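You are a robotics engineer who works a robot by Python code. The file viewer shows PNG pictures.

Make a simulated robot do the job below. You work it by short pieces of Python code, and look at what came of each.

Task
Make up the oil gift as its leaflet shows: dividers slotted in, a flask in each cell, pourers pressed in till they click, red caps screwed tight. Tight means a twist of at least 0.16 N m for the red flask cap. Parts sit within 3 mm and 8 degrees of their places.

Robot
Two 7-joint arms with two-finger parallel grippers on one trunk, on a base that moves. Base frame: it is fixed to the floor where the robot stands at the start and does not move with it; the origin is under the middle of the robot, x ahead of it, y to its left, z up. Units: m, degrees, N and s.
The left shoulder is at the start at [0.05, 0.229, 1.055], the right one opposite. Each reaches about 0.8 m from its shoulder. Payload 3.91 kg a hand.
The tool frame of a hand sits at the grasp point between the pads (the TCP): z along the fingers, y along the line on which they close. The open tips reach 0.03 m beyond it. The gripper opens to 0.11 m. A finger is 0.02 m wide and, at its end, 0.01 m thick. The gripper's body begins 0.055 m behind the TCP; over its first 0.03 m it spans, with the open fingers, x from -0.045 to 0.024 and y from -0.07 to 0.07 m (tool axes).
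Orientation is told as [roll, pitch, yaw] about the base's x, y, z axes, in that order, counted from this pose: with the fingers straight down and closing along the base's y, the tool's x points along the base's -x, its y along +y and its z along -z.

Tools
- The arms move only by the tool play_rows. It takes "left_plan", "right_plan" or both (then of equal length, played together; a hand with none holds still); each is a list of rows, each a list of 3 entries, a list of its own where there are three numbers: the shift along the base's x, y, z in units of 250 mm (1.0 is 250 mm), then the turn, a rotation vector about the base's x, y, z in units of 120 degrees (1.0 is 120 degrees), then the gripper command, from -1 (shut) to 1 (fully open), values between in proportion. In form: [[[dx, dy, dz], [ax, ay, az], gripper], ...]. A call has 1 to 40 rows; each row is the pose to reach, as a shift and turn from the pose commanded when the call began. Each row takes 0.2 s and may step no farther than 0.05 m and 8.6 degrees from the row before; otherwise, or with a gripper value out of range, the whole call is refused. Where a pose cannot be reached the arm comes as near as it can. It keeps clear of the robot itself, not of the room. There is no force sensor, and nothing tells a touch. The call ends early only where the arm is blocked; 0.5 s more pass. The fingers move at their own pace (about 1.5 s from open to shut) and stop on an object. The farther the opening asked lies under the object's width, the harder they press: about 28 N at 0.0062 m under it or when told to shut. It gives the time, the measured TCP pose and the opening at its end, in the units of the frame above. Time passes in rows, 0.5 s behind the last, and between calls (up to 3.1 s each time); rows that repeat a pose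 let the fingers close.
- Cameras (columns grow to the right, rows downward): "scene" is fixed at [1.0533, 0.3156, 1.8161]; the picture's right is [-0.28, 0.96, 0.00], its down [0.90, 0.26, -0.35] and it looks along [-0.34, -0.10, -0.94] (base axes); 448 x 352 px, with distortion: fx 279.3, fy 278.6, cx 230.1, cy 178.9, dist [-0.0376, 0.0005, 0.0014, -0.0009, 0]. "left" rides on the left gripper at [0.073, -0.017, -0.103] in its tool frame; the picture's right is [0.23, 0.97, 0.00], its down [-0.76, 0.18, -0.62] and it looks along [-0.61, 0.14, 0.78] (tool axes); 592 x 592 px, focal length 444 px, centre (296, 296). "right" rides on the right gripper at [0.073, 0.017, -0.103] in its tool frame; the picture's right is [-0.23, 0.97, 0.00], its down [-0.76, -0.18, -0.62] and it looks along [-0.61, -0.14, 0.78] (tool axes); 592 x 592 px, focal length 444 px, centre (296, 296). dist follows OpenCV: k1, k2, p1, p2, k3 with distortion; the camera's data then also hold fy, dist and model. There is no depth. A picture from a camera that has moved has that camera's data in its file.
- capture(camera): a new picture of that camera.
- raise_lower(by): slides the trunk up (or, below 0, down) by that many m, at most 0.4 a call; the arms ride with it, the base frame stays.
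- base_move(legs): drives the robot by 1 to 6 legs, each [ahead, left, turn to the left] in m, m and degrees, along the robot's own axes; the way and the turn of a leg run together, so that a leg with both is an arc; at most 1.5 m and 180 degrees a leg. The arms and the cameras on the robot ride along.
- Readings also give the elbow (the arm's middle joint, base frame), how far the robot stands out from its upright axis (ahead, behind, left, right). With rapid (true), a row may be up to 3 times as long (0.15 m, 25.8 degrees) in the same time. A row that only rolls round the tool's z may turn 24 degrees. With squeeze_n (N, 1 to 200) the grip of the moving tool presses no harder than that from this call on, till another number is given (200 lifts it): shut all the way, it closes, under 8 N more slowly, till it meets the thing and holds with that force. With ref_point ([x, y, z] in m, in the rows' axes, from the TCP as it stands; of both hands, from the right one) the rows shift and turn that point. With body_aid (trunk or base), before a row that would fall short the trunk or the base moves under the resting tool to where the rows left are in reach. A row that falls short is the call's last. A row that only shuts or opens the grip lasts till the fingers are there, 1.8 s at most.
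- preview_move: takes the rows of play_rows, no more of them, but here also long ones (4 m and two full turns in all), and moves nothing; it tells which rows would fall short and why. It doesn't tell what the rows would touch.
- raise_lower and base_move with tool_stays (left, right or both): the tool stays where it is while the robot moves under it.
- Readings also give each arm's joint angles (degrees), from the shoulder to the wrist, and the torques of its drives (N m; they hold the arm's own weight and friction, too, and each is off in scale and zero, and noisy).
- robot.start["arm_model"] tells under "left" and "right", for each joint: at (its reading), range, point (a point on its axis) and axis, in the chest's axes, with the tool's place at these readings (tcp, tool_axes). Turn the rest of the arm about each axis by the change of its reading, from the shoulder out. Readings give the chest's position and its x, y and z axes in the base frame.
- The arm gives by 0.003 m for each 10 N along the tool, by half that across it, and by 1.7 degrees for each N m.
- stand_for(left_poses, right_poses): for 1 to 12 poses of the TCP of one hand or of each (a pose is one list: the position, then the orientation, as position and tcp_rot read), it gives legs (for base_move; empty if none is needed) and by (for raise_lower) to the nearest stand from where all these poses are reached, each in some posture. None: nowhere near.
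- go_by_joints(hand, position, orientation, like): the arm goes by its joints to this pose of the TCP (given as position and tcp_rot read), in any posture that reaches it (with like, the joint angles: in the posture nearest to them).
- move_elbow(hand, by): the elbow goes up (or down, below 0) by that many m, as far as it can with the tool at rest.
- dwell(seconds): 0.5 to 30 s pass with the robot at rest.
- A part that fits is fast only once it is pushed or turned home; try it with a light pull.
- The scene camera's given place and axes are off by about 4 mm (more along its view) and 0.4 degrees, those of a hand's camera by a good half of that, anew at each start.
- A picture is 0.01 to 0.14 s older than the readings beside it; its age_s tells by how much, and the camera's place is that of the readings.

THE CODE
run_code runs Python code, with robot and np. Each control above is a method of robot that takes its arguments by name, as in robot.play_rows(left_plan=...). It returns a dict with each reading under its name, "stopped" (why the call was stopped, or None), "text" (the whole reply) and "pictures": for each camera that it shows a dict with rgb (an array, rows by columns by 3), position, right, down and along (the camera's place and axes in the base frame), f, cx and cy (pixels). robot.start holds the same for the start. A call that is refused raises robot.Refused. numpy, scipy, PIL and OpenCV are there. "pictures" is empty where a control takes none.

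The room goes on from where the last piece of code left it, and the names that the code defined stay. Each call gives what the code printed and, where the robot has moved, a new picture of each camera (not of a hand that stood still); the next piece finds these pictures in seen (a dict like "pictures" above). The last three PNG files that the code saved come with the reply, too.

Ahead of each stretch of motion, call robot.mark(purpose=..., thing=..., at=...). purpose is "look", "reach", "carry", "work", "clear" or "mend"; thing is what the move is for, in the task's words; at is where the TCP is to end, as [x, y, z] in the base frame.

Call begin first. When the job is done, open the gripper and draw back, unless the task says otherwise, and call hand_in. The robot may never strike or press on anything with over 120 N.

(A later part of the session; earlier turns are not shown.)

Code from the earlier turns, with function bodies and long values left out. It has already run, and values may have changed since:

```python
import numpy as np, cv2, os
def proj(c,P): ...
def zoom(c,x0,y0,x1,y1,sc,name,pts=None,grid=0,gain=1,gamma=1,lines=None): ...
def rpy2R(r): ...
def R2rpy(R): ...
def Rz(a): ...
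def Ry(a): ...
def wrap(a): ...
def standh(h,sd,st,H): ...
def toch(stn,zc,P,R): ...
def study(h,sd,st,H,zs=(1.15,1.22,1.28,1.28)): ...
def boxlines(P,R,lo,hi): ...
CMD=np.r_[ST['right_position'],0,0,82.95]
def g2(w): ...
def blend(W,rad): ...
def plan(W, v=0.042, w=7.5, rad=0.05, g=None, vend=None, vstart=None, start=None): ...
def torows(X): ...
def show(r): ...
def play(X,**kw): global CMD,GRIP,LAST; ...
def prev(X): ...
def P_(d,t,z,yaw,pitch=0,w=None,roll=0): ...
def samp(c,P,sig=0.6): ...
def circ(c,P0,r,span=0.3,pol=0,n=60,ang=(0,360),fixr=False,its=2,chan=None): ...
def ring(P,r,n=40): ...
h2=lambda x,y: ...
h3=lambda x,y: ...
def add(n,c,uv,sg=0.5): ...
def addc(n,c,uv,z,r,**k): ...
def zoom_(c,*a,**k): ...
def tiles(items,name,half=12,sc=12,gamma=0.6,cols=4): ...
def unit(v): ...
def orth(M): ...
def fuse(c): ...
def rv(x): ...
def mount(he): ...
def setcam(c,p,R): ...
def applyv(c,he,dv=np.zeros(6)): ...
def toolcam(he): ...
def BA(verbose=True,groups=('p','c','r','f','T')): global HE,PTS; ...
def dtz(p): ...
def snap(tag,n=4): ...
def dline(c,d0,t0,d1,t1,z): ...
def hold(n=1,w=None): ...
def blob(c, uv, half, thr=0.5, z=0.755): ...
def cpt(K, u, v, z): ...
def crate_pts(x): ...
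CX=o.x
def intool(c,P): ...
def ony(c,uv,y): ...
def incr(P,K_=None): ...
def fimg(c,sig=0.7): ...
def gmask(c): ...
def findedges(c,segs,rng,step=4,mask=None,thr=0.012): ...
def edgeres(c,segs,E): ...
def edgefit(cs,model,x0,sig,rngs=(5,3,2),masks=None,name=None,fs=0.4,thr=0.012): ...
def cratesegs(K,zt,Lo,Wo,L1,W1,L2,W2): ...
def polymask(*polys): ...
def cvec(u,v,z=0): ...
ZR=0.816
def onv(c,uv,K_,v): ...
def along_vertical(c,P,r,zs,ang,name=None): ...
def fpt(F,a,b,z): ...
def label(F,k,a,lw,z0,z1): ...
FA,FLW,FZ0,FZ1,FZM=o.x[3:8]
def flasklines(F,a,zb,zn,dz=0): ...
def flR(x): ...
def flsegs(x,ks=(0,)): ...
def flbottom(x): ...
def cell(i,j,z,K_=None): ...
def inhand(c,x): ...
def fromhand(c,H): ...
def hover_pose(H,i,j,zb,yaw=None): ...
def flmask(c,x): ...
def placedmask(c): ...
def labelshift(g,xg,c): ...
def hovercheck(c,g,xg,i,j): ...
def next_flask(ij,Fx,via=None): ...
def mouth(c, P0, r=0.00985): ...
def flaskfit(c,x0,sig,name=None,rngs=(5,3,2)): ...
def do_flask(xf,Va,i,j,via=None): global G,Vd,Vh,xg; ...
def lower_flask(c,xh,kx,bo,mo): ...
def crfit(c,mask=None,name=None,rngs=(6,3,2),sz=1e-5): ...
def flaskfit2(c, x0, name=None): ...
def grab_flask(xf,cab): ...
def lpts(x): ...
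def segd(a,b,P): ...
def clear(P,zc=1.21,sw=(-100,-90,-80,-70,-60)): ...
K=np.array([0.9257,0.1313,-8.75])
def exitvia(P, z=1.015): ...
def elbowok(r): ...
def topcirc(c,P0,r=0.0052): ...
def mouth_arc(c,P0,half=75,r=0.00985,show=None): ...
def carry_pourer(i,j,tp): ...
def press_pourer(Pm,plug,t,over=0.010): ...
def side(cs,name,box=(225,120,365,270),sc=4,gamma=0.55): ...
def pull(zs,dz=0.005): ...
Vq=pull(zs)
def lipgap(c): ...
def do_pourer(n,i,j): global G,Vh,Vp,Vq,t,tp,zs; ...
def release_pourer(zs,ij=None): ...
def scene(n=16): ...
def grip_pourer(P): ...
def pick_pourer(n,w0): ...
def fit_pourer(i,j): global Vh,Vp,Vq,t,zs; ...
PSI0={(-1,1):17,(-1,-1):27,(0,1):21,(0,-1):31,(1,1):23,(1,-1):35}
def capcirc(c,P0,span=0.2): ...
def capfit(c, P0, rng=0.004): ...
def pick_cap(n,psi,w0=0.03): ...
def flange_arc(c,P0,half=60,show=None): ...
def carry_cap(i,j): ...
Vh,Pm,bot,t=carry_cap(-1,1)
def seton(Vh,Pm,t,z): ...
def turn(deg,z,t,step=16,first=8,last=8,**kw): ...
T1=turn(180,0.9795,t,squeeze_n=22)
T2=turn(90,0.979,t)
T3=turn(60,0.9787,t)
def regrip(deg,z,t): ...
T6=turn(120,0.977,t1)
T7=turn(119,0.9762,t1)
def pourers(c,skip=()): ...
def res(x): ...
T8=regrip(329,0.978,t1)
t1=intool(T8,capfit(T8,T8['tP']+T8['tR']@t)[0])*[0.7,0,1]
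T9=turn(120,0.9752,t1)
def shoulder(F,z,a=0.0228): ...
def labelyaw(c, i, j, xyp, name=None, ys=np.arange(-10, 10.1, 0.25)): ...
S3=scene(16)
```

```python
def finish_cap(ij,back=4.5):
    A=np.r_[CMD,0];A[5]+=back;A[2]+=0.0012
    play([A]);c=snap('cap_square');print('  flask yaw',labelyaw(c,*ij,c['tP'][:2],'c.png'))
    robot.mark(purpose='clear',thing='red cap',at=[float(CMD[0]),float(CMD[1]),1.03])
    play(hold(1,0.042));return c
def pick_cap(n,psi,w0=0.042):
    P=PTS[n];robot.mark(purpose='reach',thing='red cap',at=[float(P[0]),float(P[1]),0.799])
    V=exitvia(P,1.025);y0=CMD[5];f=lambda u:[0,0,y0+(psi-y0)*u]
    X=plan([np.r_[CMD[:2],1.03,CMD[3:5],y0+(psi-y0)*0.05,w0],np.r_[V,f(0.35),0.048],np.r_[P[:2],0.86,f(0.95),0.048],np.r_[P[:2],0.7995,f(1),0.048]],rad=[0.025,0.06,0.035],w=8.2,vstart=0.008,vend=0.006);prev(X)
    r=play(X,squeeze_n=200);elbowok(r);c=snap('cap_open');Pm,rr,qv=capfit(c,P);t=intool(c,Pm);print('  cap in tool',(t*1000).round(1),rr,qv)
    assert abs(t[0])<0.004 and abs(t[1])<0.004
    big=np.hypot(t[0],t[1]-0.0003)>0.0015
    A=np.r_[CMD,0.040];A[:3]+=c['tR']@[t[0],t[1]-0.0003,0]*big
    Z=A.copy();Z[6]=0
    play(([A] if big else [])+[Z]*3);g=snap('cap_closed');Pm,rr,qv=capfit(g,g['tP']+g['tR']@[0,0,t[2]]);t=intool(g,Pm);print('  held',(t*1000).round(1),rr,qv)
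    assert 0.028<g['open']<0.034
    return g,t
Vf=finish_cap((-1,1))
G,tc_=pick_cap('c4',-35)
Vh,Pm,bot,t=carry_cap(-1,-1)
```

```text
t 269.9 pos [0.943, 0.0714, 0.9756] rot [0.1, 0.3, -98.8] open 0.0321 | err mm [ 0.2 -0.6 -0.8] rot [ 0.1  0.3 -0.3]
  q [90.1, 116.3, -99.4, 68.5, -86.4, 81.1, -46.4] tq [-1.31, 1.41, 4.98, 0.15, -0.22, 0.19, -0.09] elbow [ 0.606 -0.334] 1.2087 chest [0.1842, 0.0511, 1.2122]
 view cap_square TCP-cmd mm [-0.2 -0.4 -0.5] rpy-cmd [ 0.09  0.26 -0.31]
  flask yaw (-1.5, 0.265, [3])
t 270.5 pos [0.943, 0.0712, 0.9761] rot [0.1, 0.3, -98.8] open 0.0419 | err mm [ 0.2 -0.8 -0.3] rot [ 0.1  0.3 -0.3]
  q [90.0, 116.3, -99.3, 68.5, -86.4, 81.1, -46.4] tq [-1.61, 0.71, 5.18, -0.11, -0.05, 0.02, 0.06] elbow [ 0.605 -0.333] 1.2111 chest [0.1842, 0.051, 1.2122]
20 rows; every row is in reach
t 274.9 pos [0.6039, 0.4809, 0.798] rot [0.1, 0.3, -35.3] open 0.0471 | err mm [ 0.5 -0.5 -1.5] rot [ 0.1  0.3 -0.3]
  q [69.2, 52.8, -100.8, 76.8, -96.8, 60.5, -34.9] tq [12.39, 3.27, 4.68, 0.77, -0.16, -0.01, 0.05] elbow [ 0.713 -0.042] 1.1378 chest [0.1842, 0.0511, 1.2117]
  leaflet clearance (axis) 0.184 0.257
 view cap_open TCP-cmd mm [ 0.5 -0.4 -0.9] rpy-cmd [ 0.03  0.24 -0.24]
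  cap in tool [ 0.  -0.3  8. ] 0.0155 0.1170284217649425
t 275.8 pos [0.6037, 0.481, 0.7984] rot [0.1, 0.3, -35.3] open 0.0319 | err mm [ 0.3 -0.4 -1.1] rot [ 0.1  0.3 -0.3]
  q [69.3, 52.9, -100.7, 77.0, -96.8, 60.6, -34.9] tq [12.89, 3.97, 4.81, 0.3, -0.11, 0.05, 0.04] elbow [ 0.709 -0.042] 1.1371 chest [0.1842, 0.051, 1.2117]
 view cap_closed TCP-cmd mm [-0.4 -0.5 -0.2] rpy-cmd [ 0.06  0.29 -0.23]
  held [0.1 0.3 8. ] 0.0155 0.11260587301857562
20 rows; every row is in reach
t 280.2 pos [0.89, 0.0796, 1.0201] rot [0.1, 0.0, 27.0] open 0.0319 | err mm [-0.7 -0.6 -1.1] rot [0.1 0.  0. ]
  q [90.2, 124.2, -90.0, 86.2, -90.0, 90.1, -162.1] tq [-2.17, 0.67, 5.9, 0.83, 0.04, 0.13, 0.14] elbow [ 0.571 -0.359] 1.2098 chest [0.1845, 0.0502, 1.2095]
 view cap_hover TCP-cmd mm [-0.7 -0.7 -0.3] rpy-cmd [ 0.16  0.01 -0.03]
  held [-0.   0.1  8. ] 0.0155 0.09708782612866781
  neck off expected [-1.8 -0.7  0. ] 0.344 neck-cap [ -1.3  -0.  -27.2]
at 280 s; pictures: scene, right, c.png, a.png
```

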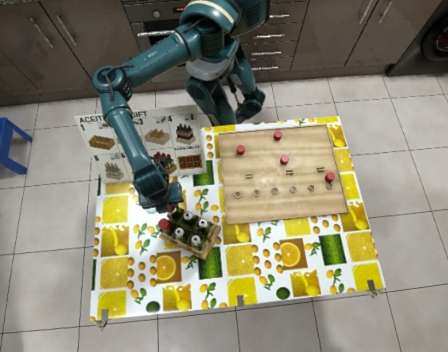

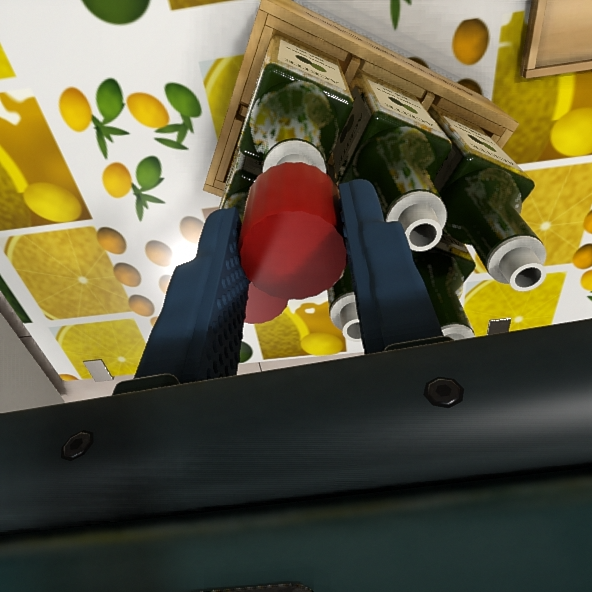

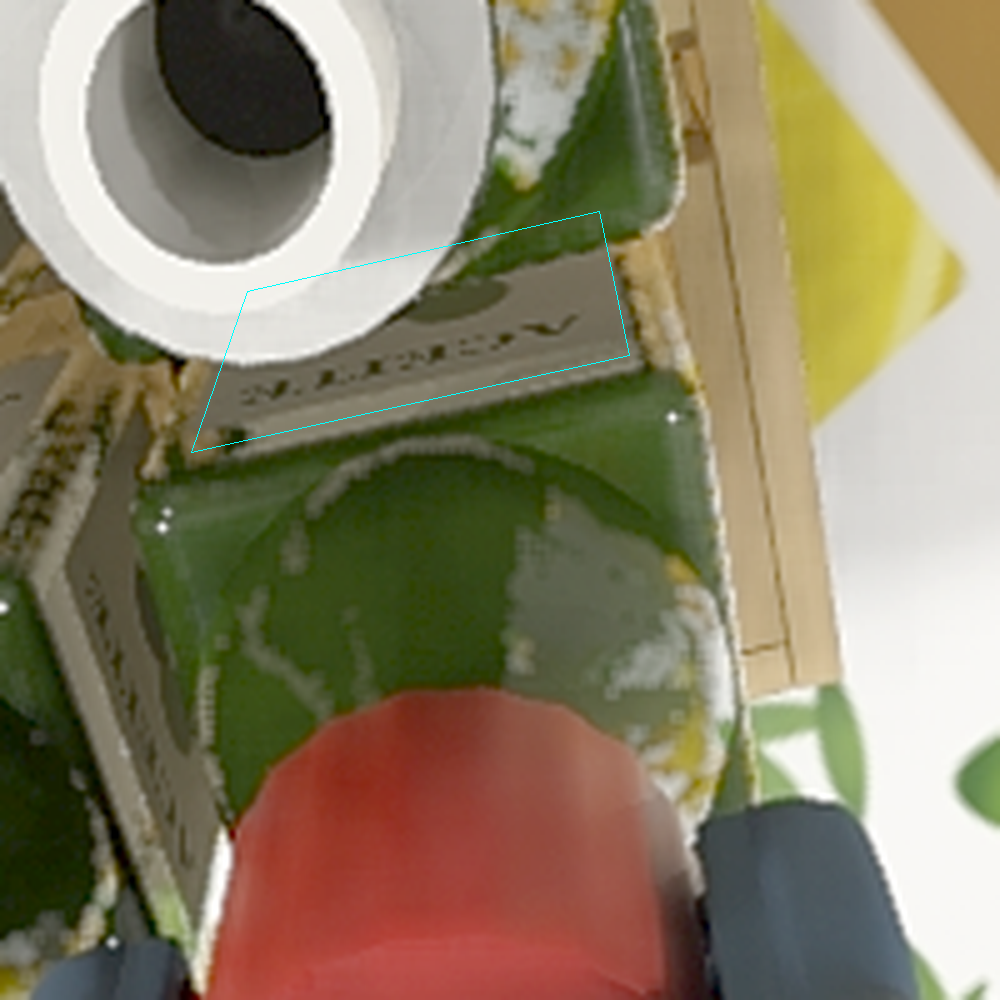

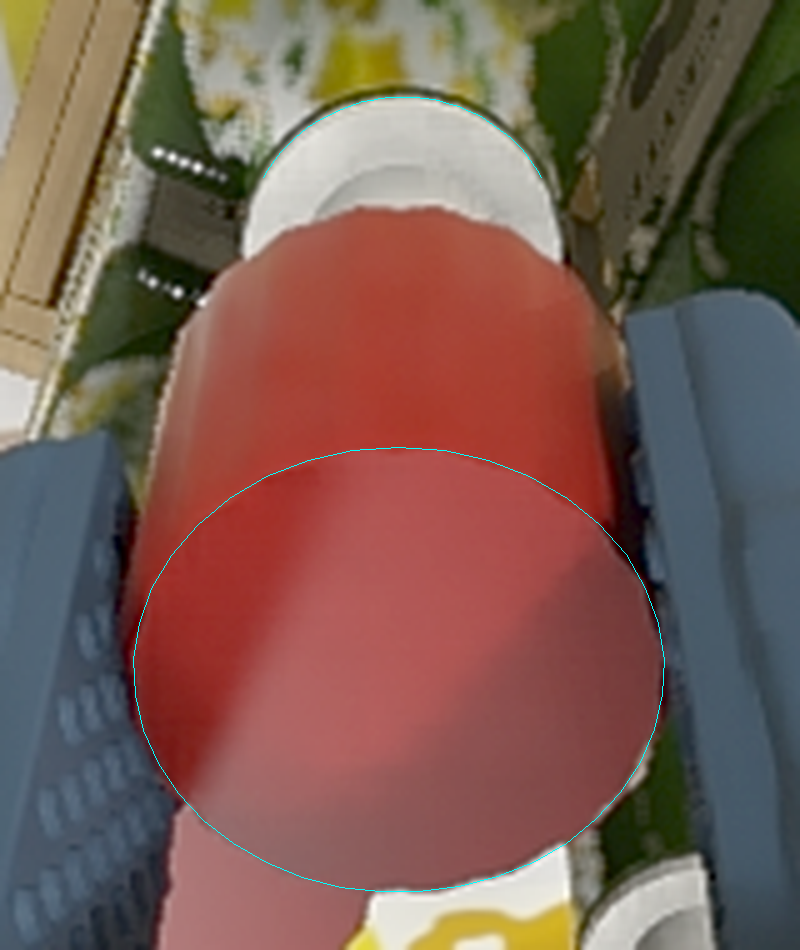

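```python
def regrip(deg,z,t):
    n0=CMD.copy();ax=n0[:2]+(rpy2R(n0[3:])@[t[0],0,0])[:2]
    A=np.r_[n0,0];A[2]=z;B=A.copy();B[6]=0.042
    d=[];rem=deg
    while rem>1e-6:
        s_=min(23,10+len(d)*6,max(10,rem*0.55),rem);d.append(s_);rem-=s_
    X=[np.r_[n0[:2]+(ax-n0[:2])*k/deg,z,0,0,n0[5]+k,0.042] for k in np.cumsum(d)]
    Z=X[-1].copy();Z[6]=0
    play([A,B,B]+X+[Z]*3);c=snap('cap_regrip');Pp,rr,qv=capfit(c,c['tP']+c['tR']@t);t2=intool(c,Pp);print('  cap in hand',(t2*1000).round(1))
    assert 0.029<c['open']<0.034
    return c,t2*[0.7,0,1]
def tight(c):
    lag=float(wrap(R2rpy(c['tR'])[2]-CMD[5]));return c['tq'][6]>0.27 and lag>0.15
def screw(ij,Vh,Pm,t):
    global TT
    dz=t[2]-0.0077;TT=[]
    c=seton(Vh,Pm,t,0.9805+dz);TT.append(c)
    top=c['tP'][2]-t[2];assert 0.972<top<0.9785,top
    robot.mark(purpose='work',thing='red cap',at=[float(CMD[0]),float(CMD[1]),0.977])
    a=min(332,168-c['q'][6]);tot=a
    c=turn(a,0.9785+dz,t,step=20,squeeze_n=22);TT.append(c)
    if not tight(c):
        c,t=regrip(a,0.9812+dz,t);c=turn(a,0.976+dz,t,step=20);tot+=a;TT.append(c)
    if not tight(c):
        c,t=regrip(190,0.978+dz,t);c=turn(110,0.9755+dz,t);tot+=110;TT.append(c)
        while not tight(c) and c['q'][6]<128:
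            c=turn(40,CMD[2]-0.0003,t);tot+=40;TT.append(c)
    print('TOTAL',tot,'tight',tight(c),'flask yaw',labelyaw(c,*ij,c['tP'][:2],'c.png'))
    return c
c=screw((-1,-1),Vh,Pm,t)
```

```text
t 281.9 pos [0.8898, 0.0805, 0.9837] rot [0.1, 0.0, 27.0] open 0.0319 | err mm [0.4 0.2 2.9] rot [0.1 0.  0. ]
  q [92.8, 124.0, -97.9, 85.9, -91.1, 84.4, -161.9] tq [-3.22, -0.9, 2.92, 0.37, 0.25, -0.13, 0.02] elbow [ 0.572 -0.357] 1.2015 chest [0.1831, 0.0506, 1.2139]
 view cap_on TCP-cmd mm [ 0.2 -0.3  3.3] rpy-cmd [ 0.09 -0.03 -0.01]
  held [-0.1  0.2  8. ] cap top z 0.9761 force ~ 11
t 286.2 pos [0.8896, 0.0808, 0.9806] rot [0.0, 0.1, 57.0] open 0.0319 | err mm [0.2 0.5 1.8] rot [ 0.   0.1 -0.1]
  q [99.6, 124.5, -99.7, 86.0, -95.4, 88.0, 168.0] tq [-2.66, -1.49, 5.05, 1.17, -0.05, -0.25, 0.1] elbow [ 0.572 -0.36 ] 1.1829 chest [0.1833, 0.0507, 1.2137]
 view cap_turn TCP-cmd mm [-1.2  0.3  1.8] rpy-cmd [-0.11  0.14 -0.11]
  cap in hand [-0.1  0.2  8. ] top z 0.9726 force ~ 6 j7 168.0 tq7 0.1 lag -0.11
t 291.8 pos [0.8902, 0.0799, 0.9805] rot [-0.1, 0.0, 27.1] open 0.0319 | err mm [ 0.8 -0.4 -1. ] rot [-0.1  0.   0.1]
  q [93.1, 124.2, -98.2, 86.2, -91.4, 84.2, -162.1] tq [-2.01, 0.32, 5.93, 0.0, -0.07, 0.1, 0.01] elbow [ 0.574 -0.36 ] 1.2027 chest [0.1852, 0.0511, 1.2131]
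 view cap_regrip TCP-cmd mm [-0.3 -0.5 -0.4] rpy-cmd [-0.02 -0.08  0.13]
  cap in hand [0.9 0.4 8. ]
t 296.0 pos [0.8894, 0.0812, 0.9768] rot [-0.2, 0.0, 57.0] open 0.0319 | err mm [0.2 0.6 0.5] rot [-0.2  0.  -0.1]
  q [99.2, 124.5, -100.1, 85.9, -95.0, 87.1, 168.0] tq [-3.43, -1.49, 3.1, 0.99, 0.37, 0.4, 0.1] elbow [ 0.57  -0.357] 1.1858 chest [0.1849, 0.0493, 1.2139]
 view cap_turn TCP-cmd mm [-0.3  0.1  1.7] rpy-cmd [-0.13 -0.02 -0.11]
  cap in hand [0.8 0.2 8. ] top z 0.97 force ~ 6 j7 168.0 tq7 0.1 lag -0.11
t 300.7 pos [0.8877, 0.0799, 0.9782] rot [0.1, 0.0, -113.2] open 0.0316 | err mm [-1.1 -0.1 -0.1] rot [ 0.1  0.  -0.3]
  q [95.7, 124.3, -99.7, 86.1, -92.9, 84.8, -21.8] tq [-2.43, -0.77, 6.16, 0.88, -0.12, 0.14, 0.07] elbow [ 0.572 -0.357] 1.1941 chest [0.1851, 0.0503, 1.2149]
 view cap_regrip TCP-cmd mm [-0.9  0.1  0.4] rpy-cmd [ 0.06  0.   -0.22]
  cap in hand [1.4 0.4 8. ]
t 302.8 pos [0.8892, 0.0825, 0.9771] rot [-0.3, -0.1, 137.8] open 0.0319 | err mm [0.7 0.9 1.3] rot [-0.3 -0.1  0.7]
  q [96.8, 124.4, -99.4, 86.3, -93.4, 85.7, 87.6] tq [-3.82, 1.55, 4.4, -0.51, -0.47, 0.55, 0.42] elbow [ 0.569 -0.356] 1.1851 chest [0.1855, 0.0498, 1.2107]
 view cap_turn TCP-cmd mm [-0.1  0.7  2.1] rpy-cmd [-0.27 -0.13  0.67]
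  cap in hand [2.2 0.3 8. ] top z 0.9699 force ~ 7 j7 87.6 tq7 0.42 lag 0.67
TOTAL 769.8 tight True flask yaw (-5.25, 0.39, [1, 2])
at 303 s; pictures: scene, right, c.png
```

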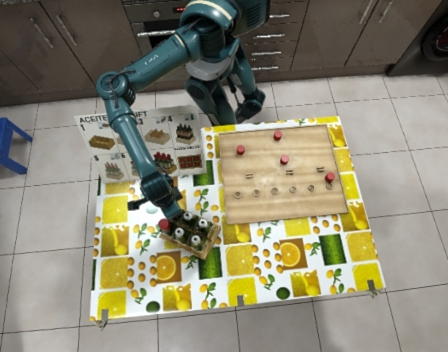

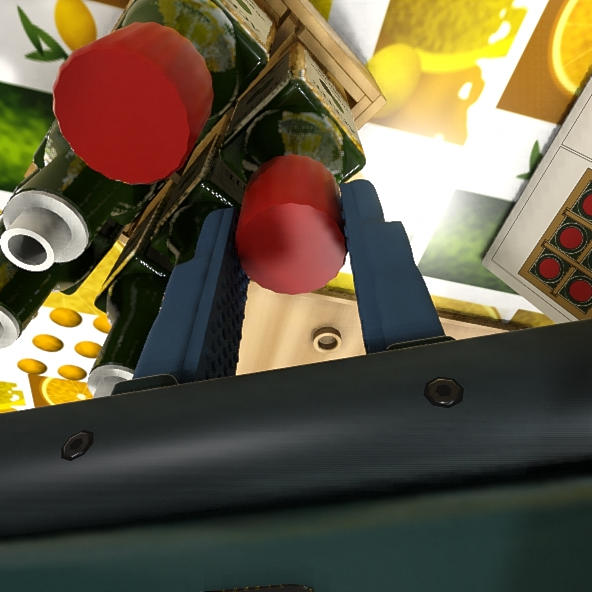

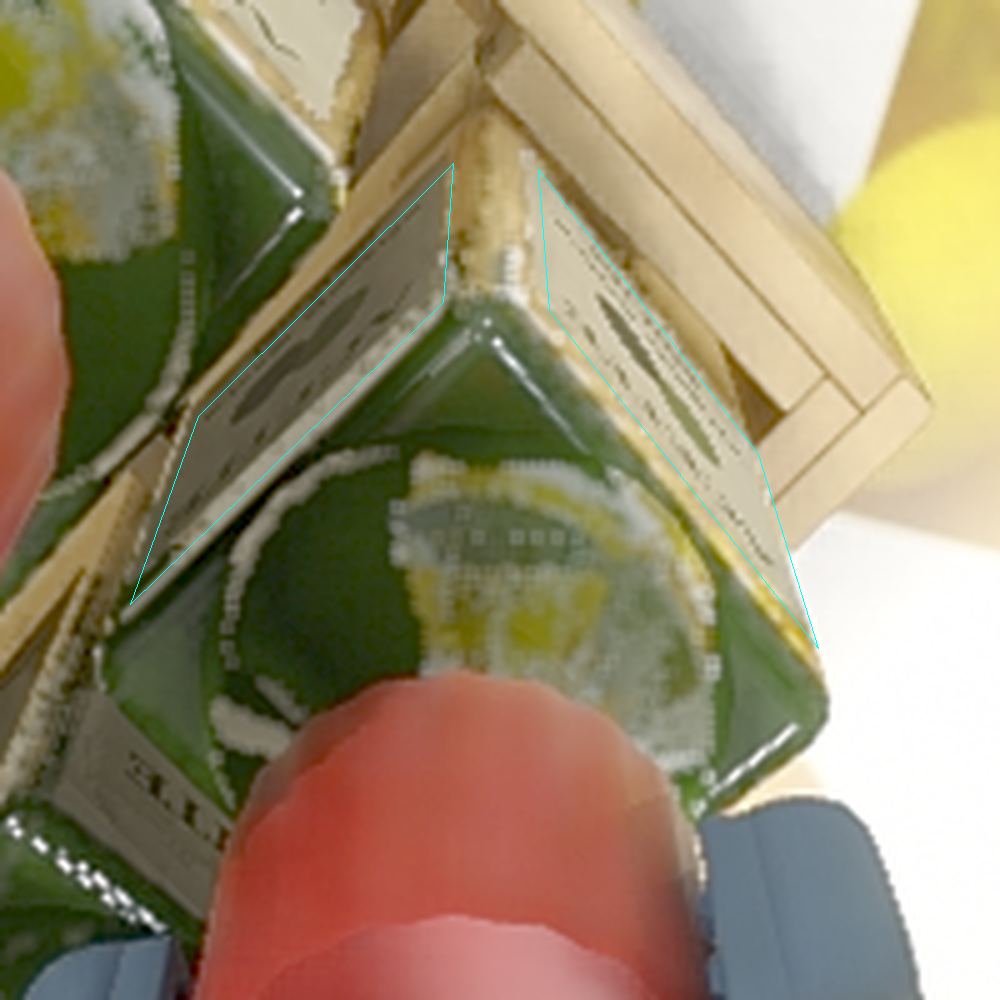

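```python
_regrip=regrip
def regrip(deg,z,t):
    c,t2=_regrip(deg,z,t);return c,t2*[0.2,0,1]
def do_cap(n,ij):
    global G,tc_,Vh,Pm,bot,t
    psi=(CMD[5]+PSI0[ij])/2
    G,tc_=pick_cap(n,psi)
    Vh,Pm,bot,t=carry_cap(*ij)
    assert np.linalg.norm((Pm-bot)[:2])<0.0035 and np.linalg.norm(t-tc_)<0.001
    return screw(ij,Vh,Pm,t)
Vf=finish_cap((-1,-1))
c=do_cap('c5',(0,1))
```

```text
t 303.4 pos [0.8874, 0.0816, 0.9765] rot [-0.1, -0.1, 141.3] open 0.0317 | err mm [-1.1  0.  -0.5] rot [-0.1 -0.1 -0.3]
  q [96.3, 124.4, -99.2, 86.3, -93.1, 85.6, 83.9] tq [-2.79, 0.07, 5.95, 0.19, -0.42, 0.06, -0.01] elbow [ 0.569 -0.36 ] 1.1909 chest [0.1854, 0.0496, 1.2107]
 view cap_square TCP-cmd mm [-1.2 -0.3  0.3] rpy-cmd [-0.14 -0.1  -0.29]
  flask yaw (-1.25, 0.364, [1, 2])
t 303.9 pos [0.8875, 0.0815, 0.9765] rot [-0.1, -0.1, 141.3] open 0.0421 | err mm [-1.  -0.1 -0.5] rot [-0.1 -0.1 -0.3]
  q [96.3, 124.4, -99.2, 86.3, -93.1, 85.7, 83.9] tq [-3.01, -0.38, 6.19, 1.23, -0.12, 0.01, 0.03] elbow [ 0.569 -0.36 ] 1.1909 chest [0.1855, 0.0495, 1.2107]
22 rows; every row is in reach
t 308.8 pos [0.5601, 0.5941, 0.7989] rot [-0.1, -0.3, -98.6] open 0.047 | err mm [-0.8 -0.4 -0.6] rot [-0.1 -0.3  0.1]
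  q [71.3, 26.6, -101.8, 39.5, -85.0, 64.5, 15.0] tq [17.25, 2.84, 3.03, 0.09, -0.15, 0.01, 0.05] elbow [0.65  0.087] 1.119 chest [0.1853, 0.0504, 1.213]
  leaflet clearance (axis) 0.203 0.291
 view cap_open TCP-cmd mm [-1.  -0.5 -0. ] rpy-cmd [-0.06 -0.33  0.1 ]
  cap in tool [0.3 0.1 8.8] 0.0155 0.12486902842889704
t 310.1 pos [0.5601, 0.5941, 0.7987] rot [0.0, -0.3, -98.6] open 0.0315 | err mm [-0.8 -0.4 -0.8] rot [ 0.  -0.3  0.1]
  q [71.3, 26.7, -101.8, 39.5, -85.1, 64.5, 15.1] tq [16.82, 2.63, 2.99, -0.4, -0.07, 0.13, 0.04] elbow [0.65  0.087] 1.119 chest [0.1852, 0.0504, 1.213]
 view cap_closed TCP-cmd mm [-1.  -0.4 -0.2] rpy-cmd [ 0.01 -0.31  0.1 ]
  held [0.2 0.2 8.8] 0.0155 0.12540798652464785
22 rows; every row is in reach
t 314.9 pos [0.9533, 0.1269, 1.0227] rot [0.0, -0.2, 20.9] open 0.0315 | err mm [ 0.7 -0.   0.7] rot [ 0.  -0.2 -0.1]
  q [94.9, 108.9, -92.2, 64.8, -92.6, 91.3, -162.1] tq [0.69, -1.24, 5.32, 0.24, -0.03, 0.07, 0.01] elbow [ 0.636 -0.306] 1.2037 chest [0.1857, 0.0495, 1.2135]
 view cap_hover TCP-cmd mm [-0.2 -0.3  0.5] rpy-cmd [-0.   -0.27 -0.13]
  held [0.1 0.1 8.8] 0.0155 0.12797668198554732
  neck off expected [ 0.9 -0.2  0. ] 0.339 neck-cap [  0.8   0.1 -28. ]
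t 316.6 pos [0.9532, 0.127, 0.9825] rot [0.1, -0.3, 20.8] open 0.0315 | err mm [-0.2 -0.1  0.9] rot [ 0.1 -0.3 -0.2]
  q [97.2, 108.4, -101.6, 63.6, -90.0, 84.5, -162.5] tq [-0.21, -2.26, 3.22, 0.42, 0.12, 0.0, -0.01] elbow [ 0.641 -0.307] 1.1981 chest [0.1846, 0.0501, 1.2139]
 view cap_on TCP-cmd mm [-0.8 -0.3  1.7] rpy-cmd [ 0.06 -0.35 -0.2 ]
  held [ 0.3 -0.   8.8] cap top z 0.9745 force ~ 6
t 320.8 pos [0.9536, 0.1272, 0.9796] rot [0.1, 0.1, 50.4] open 0.0315 | err mm [0.2 0.  0. ] rot [ 0.1  0.1 -0.1]
  q [95.3, 108.1, -101.0, 63.3, -88.6, 84.0, 167.7] tq [-0.09, -0.11, 4.64, 0.42, -0.1, 0.04, 0.11] elbow [ 0.639 -0.304] 1.2023 chest [0.1839, 0.0498, 1.2121]
 view cap_turn TCP-cmd mm [-0.1 -0.   1.6] rpy-cmd [ 0.11  0.07 -0.09]
  cap in hand [0.4 0.3 8.8] top z 0.9724 force ~ 5 j7 167.7 tq7 0.11 lag -0.09
t 326.3 pos [0.9543, 0.1269, 0.9808] rot [0.3, -0.2, 21.0] open 0.0315 | err mm [ 1.  -0.2 -1.5] rot [ 0.3 -0.2  0. ]
  q [96.7, 108.4, -101.8, 63.4, -89.2, 84.0, -162.8] tq [0.76, -1.11, 5.0, 0.48, 0.01, 0.12, 0.01] elbow [ 0.639 -0.307] 1.2021 chest [0.1858, 0.0488, 1.2152]
 view cap_regrip TCP-cmd mm [ 0.3 -0.5 -1. ] rpy-cmd [ 0.28 -0.17 -0.  ]
  cap in hand [1.5 0.3 8.8]
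t 330.6 pos [0.9531, 0.1268, 0.9784] rot [0.2, 0.0, 50.4] open 0.0315 | err mm [-0.1 -0.3  1.3] rot [ 0.2  0.  -0.1]
  q [96.9, 108.0, -102.7, 63.1, -88.9, 83.7, 167.8] tq [0.01, -0.45, 3.53, 0.19, -0.04, 0.14, 0.02] elbow [ 0.639 -0.303] 1.2014 chest [0.1853, 0.0488, 1.2154]
 view cap_turn TCP-cmd mm [-0.5 -0.3  2. ] rpy-cmd [ 0.27 -0.03 -0.15]
  cap in hand [1.5 0.2 8.8] top z 0.9703 force ~ 7 j7 167.8 tq7 0.02 lag -0.15
t 335.1 pos [0.953, 0.1266, 0.9784] rot [0.1, 0.0, -119.4] open 0.0321 | err mm [-0.1 -0.4 -0.7] rot [0.1 0.  0.1]
  q [95.4, 108.3, -101.3, 63.9, -89.0, 83.7, -22.0] tq [0.65, -0.78, 5.18, 0.0, -0.15, 0.09, 0.04] elbow [ 0.639 -0.302] 1.2021 chest [0.1852, 0.0497, 1.2132]
 view cap_regrip TCP-cmd mm [-0.6  0.3  0.3] rpy-cmd [ 0.18 -0.07  0.12]
  cap in hand [0.4 0.3 8.8]
t 337.3 pos [0.9525, 0.1266, 0.9767] rot [0.1, -0.1, 131.0] open 0.0314 | err mm [-0.6 -0.5  0.1] rot [ 0.1 -0.1  0.5]
  q [96.4, 108.2, -102.1, 63.4, -89.1, 83.8, 87.2] tq [0.08, -0.38, 4.56, 0.52, 0.05, -0.03, 0.37] elbow [ 0.641 -0.305] 1.1992 chest [0.1842, 0.0498, 1.2112]
 view cap_turn TCP-cmd mm [-0.4 -0.5  0.8] rpy-cmd [ 0.05 -0.04  0.5 ]
  cap in hand [-1.   0.1  8.8] top z 0.9686 force ~ 3 j7 87.2 tq7 0.37 lag 0.5
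TOTAL 771.0 tight True flask yaw (-1.0, 0.183, [1, 2])
at 337 s; pictures: scene, right, a.png, c.png
```

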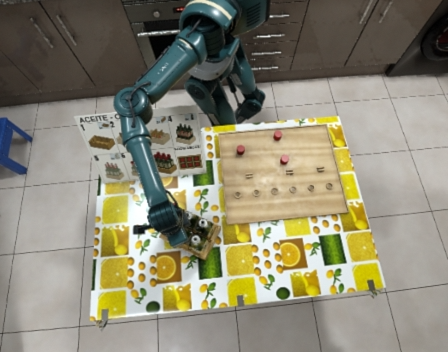

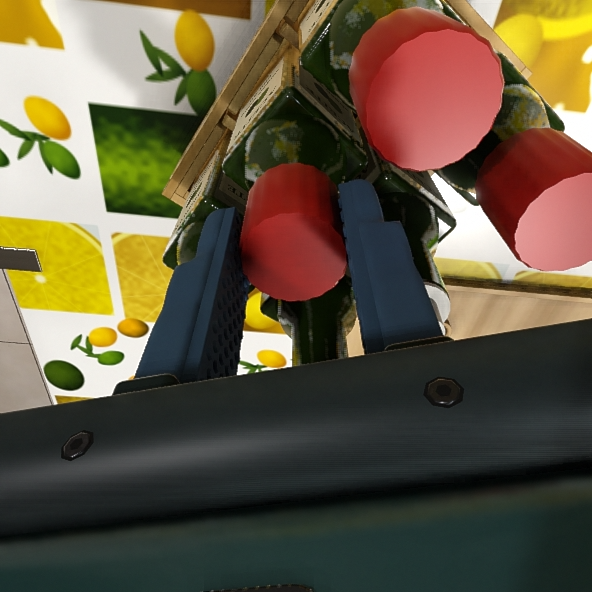

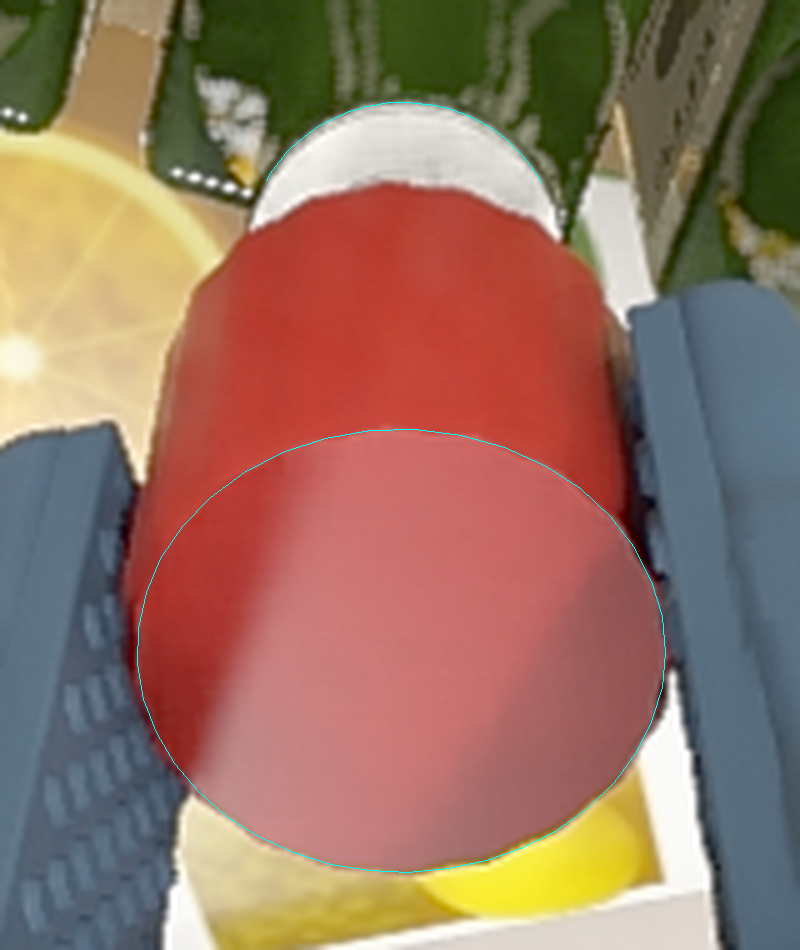

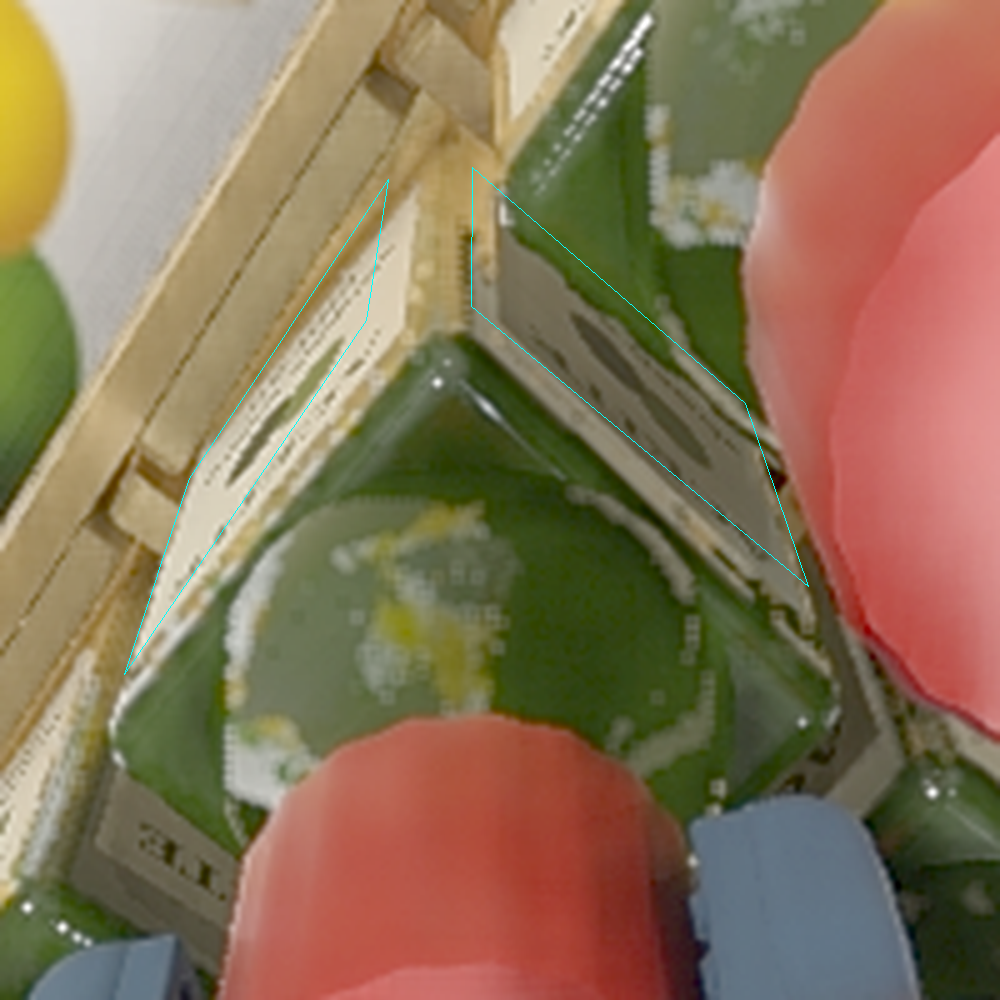

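```python
Vf=finish_cap((0,1))
c=do_cap('c3',(0,-1))
```

```text
t 337.8 pos [0.9525, 0.1266, 0.9767] rot [0.1, 0.1, 134.8] open 0.0313 | err mm [-0.6 -0.5 -1.1] rot [ 0.1  0.1 -0.2]
  q [96.0, 108.3, -101.8, 63.6, -88.9, 83.7, 83.6] tq [-0.01, -1.35, 4.77, 0.22, -0.06, 0.08, -0.01] elbow [ 0.638 -0.303] 1.2009 chest [0.1845, 0.0499, 1.2112]
 view cap_square TCP-cmd mm [-0.9 -0.7 -0.5] rpy-cmd [ 0.02  0.02 -0.28]
  flask yaw (3.0, 0.201, [1, 2])
t 338.3 pos [0.9525, 0.1265, 0.9767] rot [0.1, 0.1, 134.8] open 0.0415 | err mm [-0.6 -0.6 -1.1] rot [ 0.1  0.1 -0.2]
  q [96.0, 108.3, -101.8, 63.6, -88.9, 83.7, 83.6] tq [0.31, -0.81, 5.21, 0.83, -0.16, 0.1, 0.03] elbow [ 0.641 -0.305] 1.2005 chest [0.1845, 0.0499, 1.2112]
21 rows; every row is in reach
t 342.9 pos [0.5359, 0.4036, 0.7985] rot [0.3, -0.1, -97.0] open 0.0474 | err mm [-0.   0.7 -1. ] rot [ 0.3 -0.1  0. ]
  q [75.1, 58.1, -113.5, 101.5, -107.5, 57.1, 50.2] tq [10.7, 2.8, 4.76, 1.37, -0.14, 0.13, 0.07] elbow [ 0.72  -0.064] 1.1588 chest [0.1845, 0.0499, 1.2115]
  leaflet clearance (axis) 0.188 0.257
 view cap_open TCP-cmd mm [-0.7  0.3  0.2] rpy-cmd [ 0.32 -0.14  0.04]
  cap in tool [-0.6  0.8  9.1] 0.0155 0.14284524841968532
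t 344.1 pos [0.5359, 0.4036, 0.7987] rot [0.3, 0.0, -97.0] open 0.0318 | err mm [-0.   0.7 -0.8] rot [0.3 0.  0. ]
  q [75.1, 58.1, -113.5, 101.6, -107.6, 57.1, 50.3] tq [10.82, 2.72, 4.73, 1.66, -0.08, 0.13, 0.02] elbow [ 0.72  -0.064] 1.1588 chest [0.1845, 0.0499, 1.2115]
 view cap_closed TCP-cmd mm [-0.7  0.3  0.4] rpy-cmd [ 0.32 -0.08  0.03]
  held [-0.6  0.3  9.1] 0.0155 0.1435102475913361
20 rows; every row is in reach
t 348.5 pos [0.8969, 0.1352, 1.0209] rot [0.3, 0.1, 30.9] open 0.0318 | err mm [-0.5  0.4 -1.4] rot [ 0.3  0.1 -0.1]
  q [98.7, 116.4, -93.6, 83.0, -94.1, 93.6, -161.4] tq [-0.76, -1.68, 5.76, 1.06, 0.0, 0.04, 0.11] elbow [ 0.608 -0.334] 1.1952 chest [0.1849, 0.0502, 1.213]
 view cap_hover TCP-cmd mm [-0.3  0.1 -0.3] rpy-cmd [ 0.24  0.06 -0.06]
  held [-0.7  0.2  9.1] 0.0155 0.09256017158033834
  neck off expected [-1.   0.9  0. ] 0.364 neck-cap [ -0.7   0.7 -27.2]
t 350.1 pos [0.8955, 0.1365, 0.9836] rot [0.3, 0.1, 30.9] open 0.0318 | err mm [-1.1  0.8  1.7] rot [ 0.3  0.1 -0.1]
  q [101.1, 116.5, -102.0, 82.5, -94.4, 87.2, -161.3] tq [-1.14, -2.52, 3.79, 1.69, 0.09, 0.06, 0.06] elbow [ 0.609 -0.331] 1.187 chest [0.1851, 0.0494, 1.216]
 view cap_on TCP-cmd mm [-1.3 -0.   2.1] rpy-cmd [ 0.27  0.02 -0.1 ]
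  held [-0.6  0.1  9.1] cap top z 0.9749 force ~ 7
t 354.2 pos [0.8957, 0.1358, 0.9798] rot [0.0, 0.2, 61.6] open 0.0318 | err mm [-1.2  0.4 -0.1] rot [ 0.   0.2 -0.1]
  q [110.1, 117.4, -104.9, 82.6, -99.4, 91.9, 167.5] tq [-1.2, -4.24, 4.58, 1.47, 0.1, 0.0, 0.09] elbow [ 0.603 -0.332] 1.1662 chest [0.1839, 0.0491, 1.2127]
 view cap_turn TCP-cmd mm [-1.4  0.1  0.7] rpy-cmd [-0.01  0.14 -0.07]
  cap in hand [-0.7  0.1  9.1] top z 0.9715 force ~ 2 j7 167.5 tq7 0.09 lag -0.07
t 359.7 pos [0.8983, 0.1367, 0.9812] rot [0.2, 0.0, 31.0] open 0.0318 | err mm [ 1.1  0.7 -1.4] rot [ 0.2  0.  -0. ]
  q [100.4, 116.2, -101.7, 82.3, -94.0, 87.0, -161.4] tq [-0.23, -2.34, 5.92, 0.56, -0.04, 0.13, 0.02] elbow [ 0.61  -0.331] 1.1913 chest [0.186, 0.0503, 1.2144]
 view cap_regrip TCP-cmd mm [ 0.3  0.3 -0.5] rpy-cmd [ 0.2   0.03 -0.01]
  cap in hand [1.3 0.3 9.1]
t 363.9 pos [0.8965, 0.1364, 0.9788] rot [0.1, 0.3, 61.7] open 0.0318 | err mm [-0.6  0.3  1.4] rot [ 0.1  0.3 -0. ]
  q [111.0, 117.1, -106.0, 82.1, -99.7, 91.8, 167.4] tq [-1.09, -4.49, 3.51, 1.04, 0.24, 0.01, 0.12] elbow [ 0.608 -0.328] 1.1603 chest [0.1839, 0.0502, 1.2145]
 view cap_turn TCP-cmd mm [-0.7  0.6  1.9] rpy-cmd [0.06 0.2  0.03]
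  cap in hand [1.5 0.3 9.1] top z 0.9702 force ~ 6 j7 167.4 tq7 0.12 lag 0.03
t 368.3 pos [0.8965, 0.136, 0.9783] rot [0.3, -0.1, -108.2] open 0.032 | err mm [-0.5  0.1 -1.1] rot [ 0.3 -0.1  0.1]
  q [101.9, 116.4, -102.5, 82.7, -95.4, 87.6, -21.9] tq [-0.71, -2.55, 5.91, 0.77, -0.15, 0.04, 0.07] elbow [ 0.606 -0.333] 1.1844 chest [0.1848, 0.05, 1.2117]
 view cap_regrip TCP-cmd mm [-1.   0.4 -0.1] rpy-cmd [ 0.3  -0.09  0.14]
  cap in hand [0.5 0.3 9.1]
t 370.4 pos [0.8974, 0.1368, 0.9763] rot [-0.2, 0.1, 142.2] open 0.0319 | err mm [ 0.4  0.8 -0.6] rot [-0.2  0.1  0.5]
  q [106.6, 117.0, -104.6, 82.6, -97.5, 89.1, 87.4] tq [-1.51, -2.78, 4.95, 0.09, -0.26, 0.33, 0.29] elbow [ 0.609 -0.331] 1.172 chest [0.1836, 0.051, 1.2127]
 view cap_turn TCP-cmd mm [-0.3  0.6  0.4] rpy-cmd [-0.14  0.08  0.47]
  cap in hand [2.2 0.1 9.1] top z 0.9682 force ~ 1 j7 87.4 tq7 0.29 lag 0.47
TOTAL 768.6 tight True flask yaw (-5.25, 0.449, [1, 2])
at 370 s; pictures: scene, right, a.png, c.png
```

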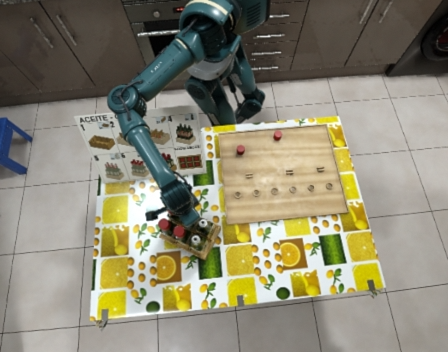

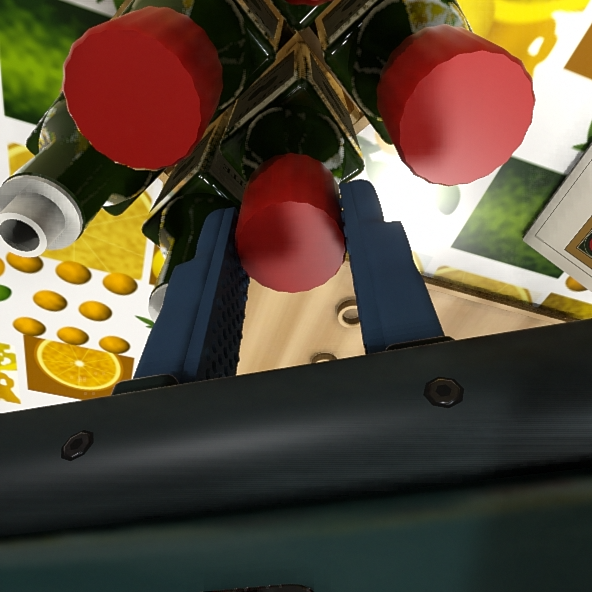

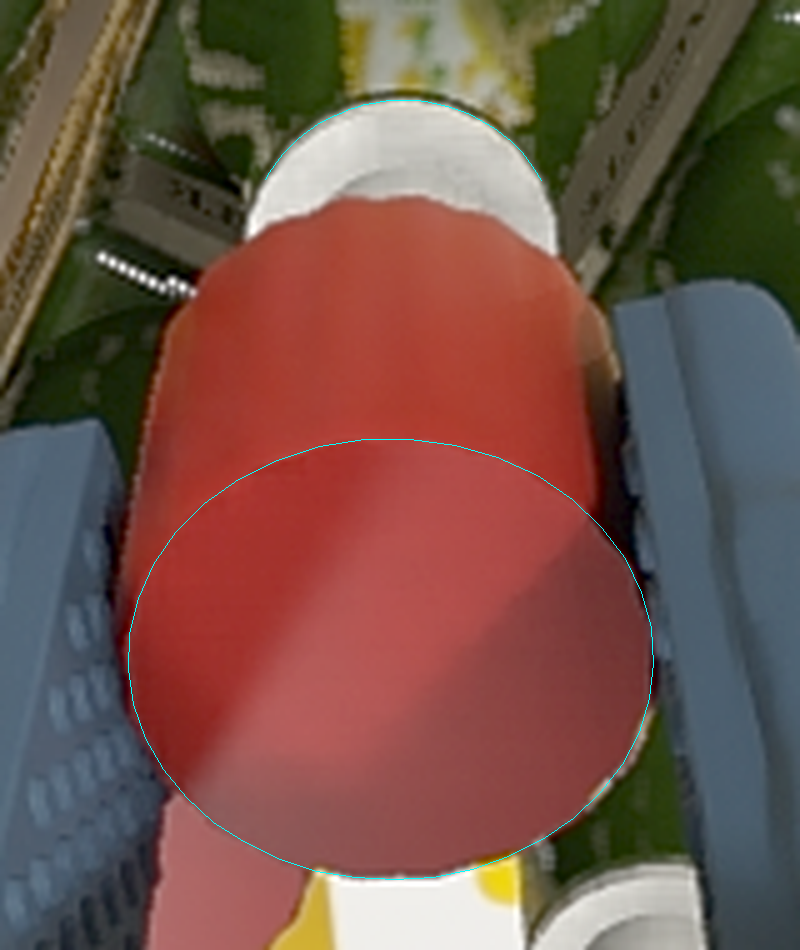

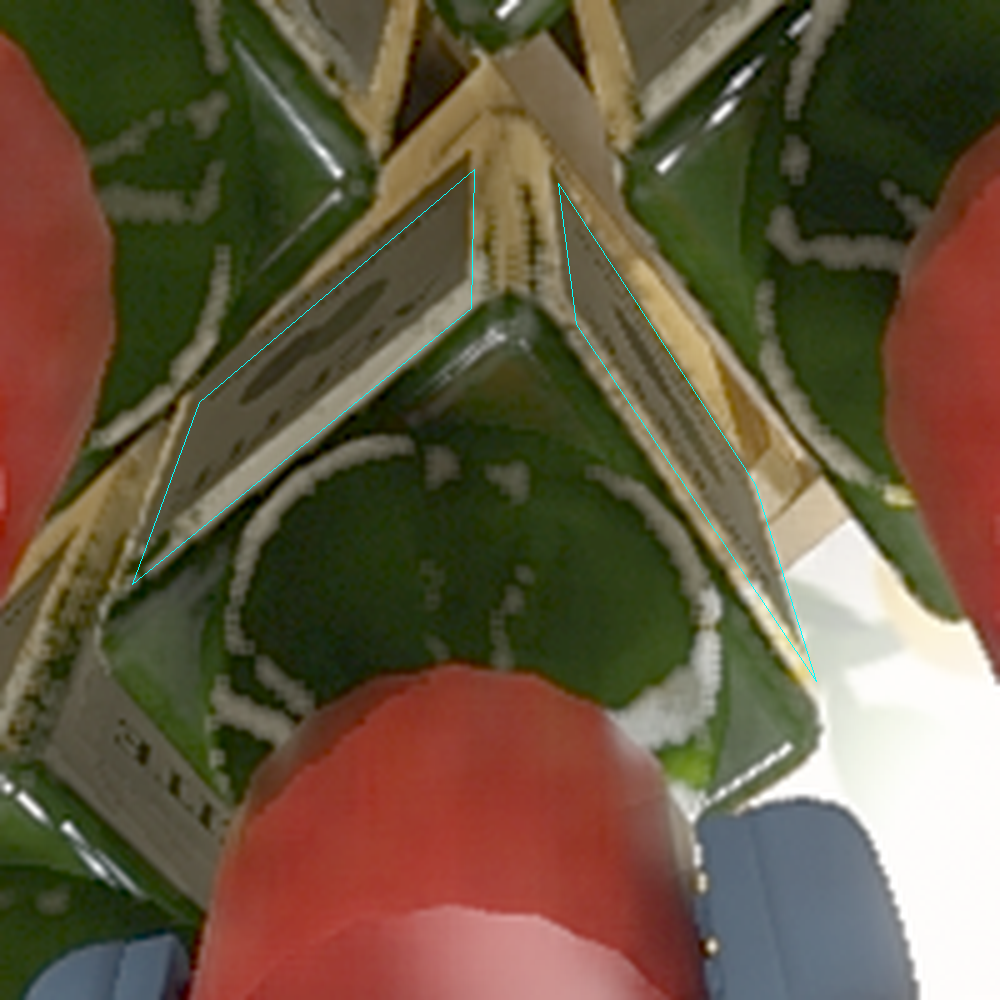

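```python
c=turn(14,CMD[2],np.array([0,0,t[2]]),squeeze_n=24)
side([TT[-1],c],'a.png',box=(215,70,375,320),sc=4)
```

```text
t 371.2 pos [0.8974, 0.1373, 0.976] rot [-0.2, -0.1, 128.2] open 0.032 | err mm [ 0.4  1.3 -0.9] rot [-0.2 -0.1  0.5]
  q [108.0, 117.1, -105.0, 82.4, -98.0, 89.8, 101.2] tq [-1.57, -2.68, 4.81, -0.04, -0.22, 0.42, 0.44] elbow [ 0.609 -0.332] 1.1703 chest [0.1836, 0.051, 1.2122]
 view cap_turn TCP-cmd mm [-1.   0.8 -0. ] rpy-cmd [-0.18 -0.16  0.5 ]
  cap in hand [ 2.5 -0.1  9. ] top z 0.9678 force ~ 0 j7 101.2 tq7 0.44 lag 0.5
at 371 s; pictures: scene, right, a.png
```

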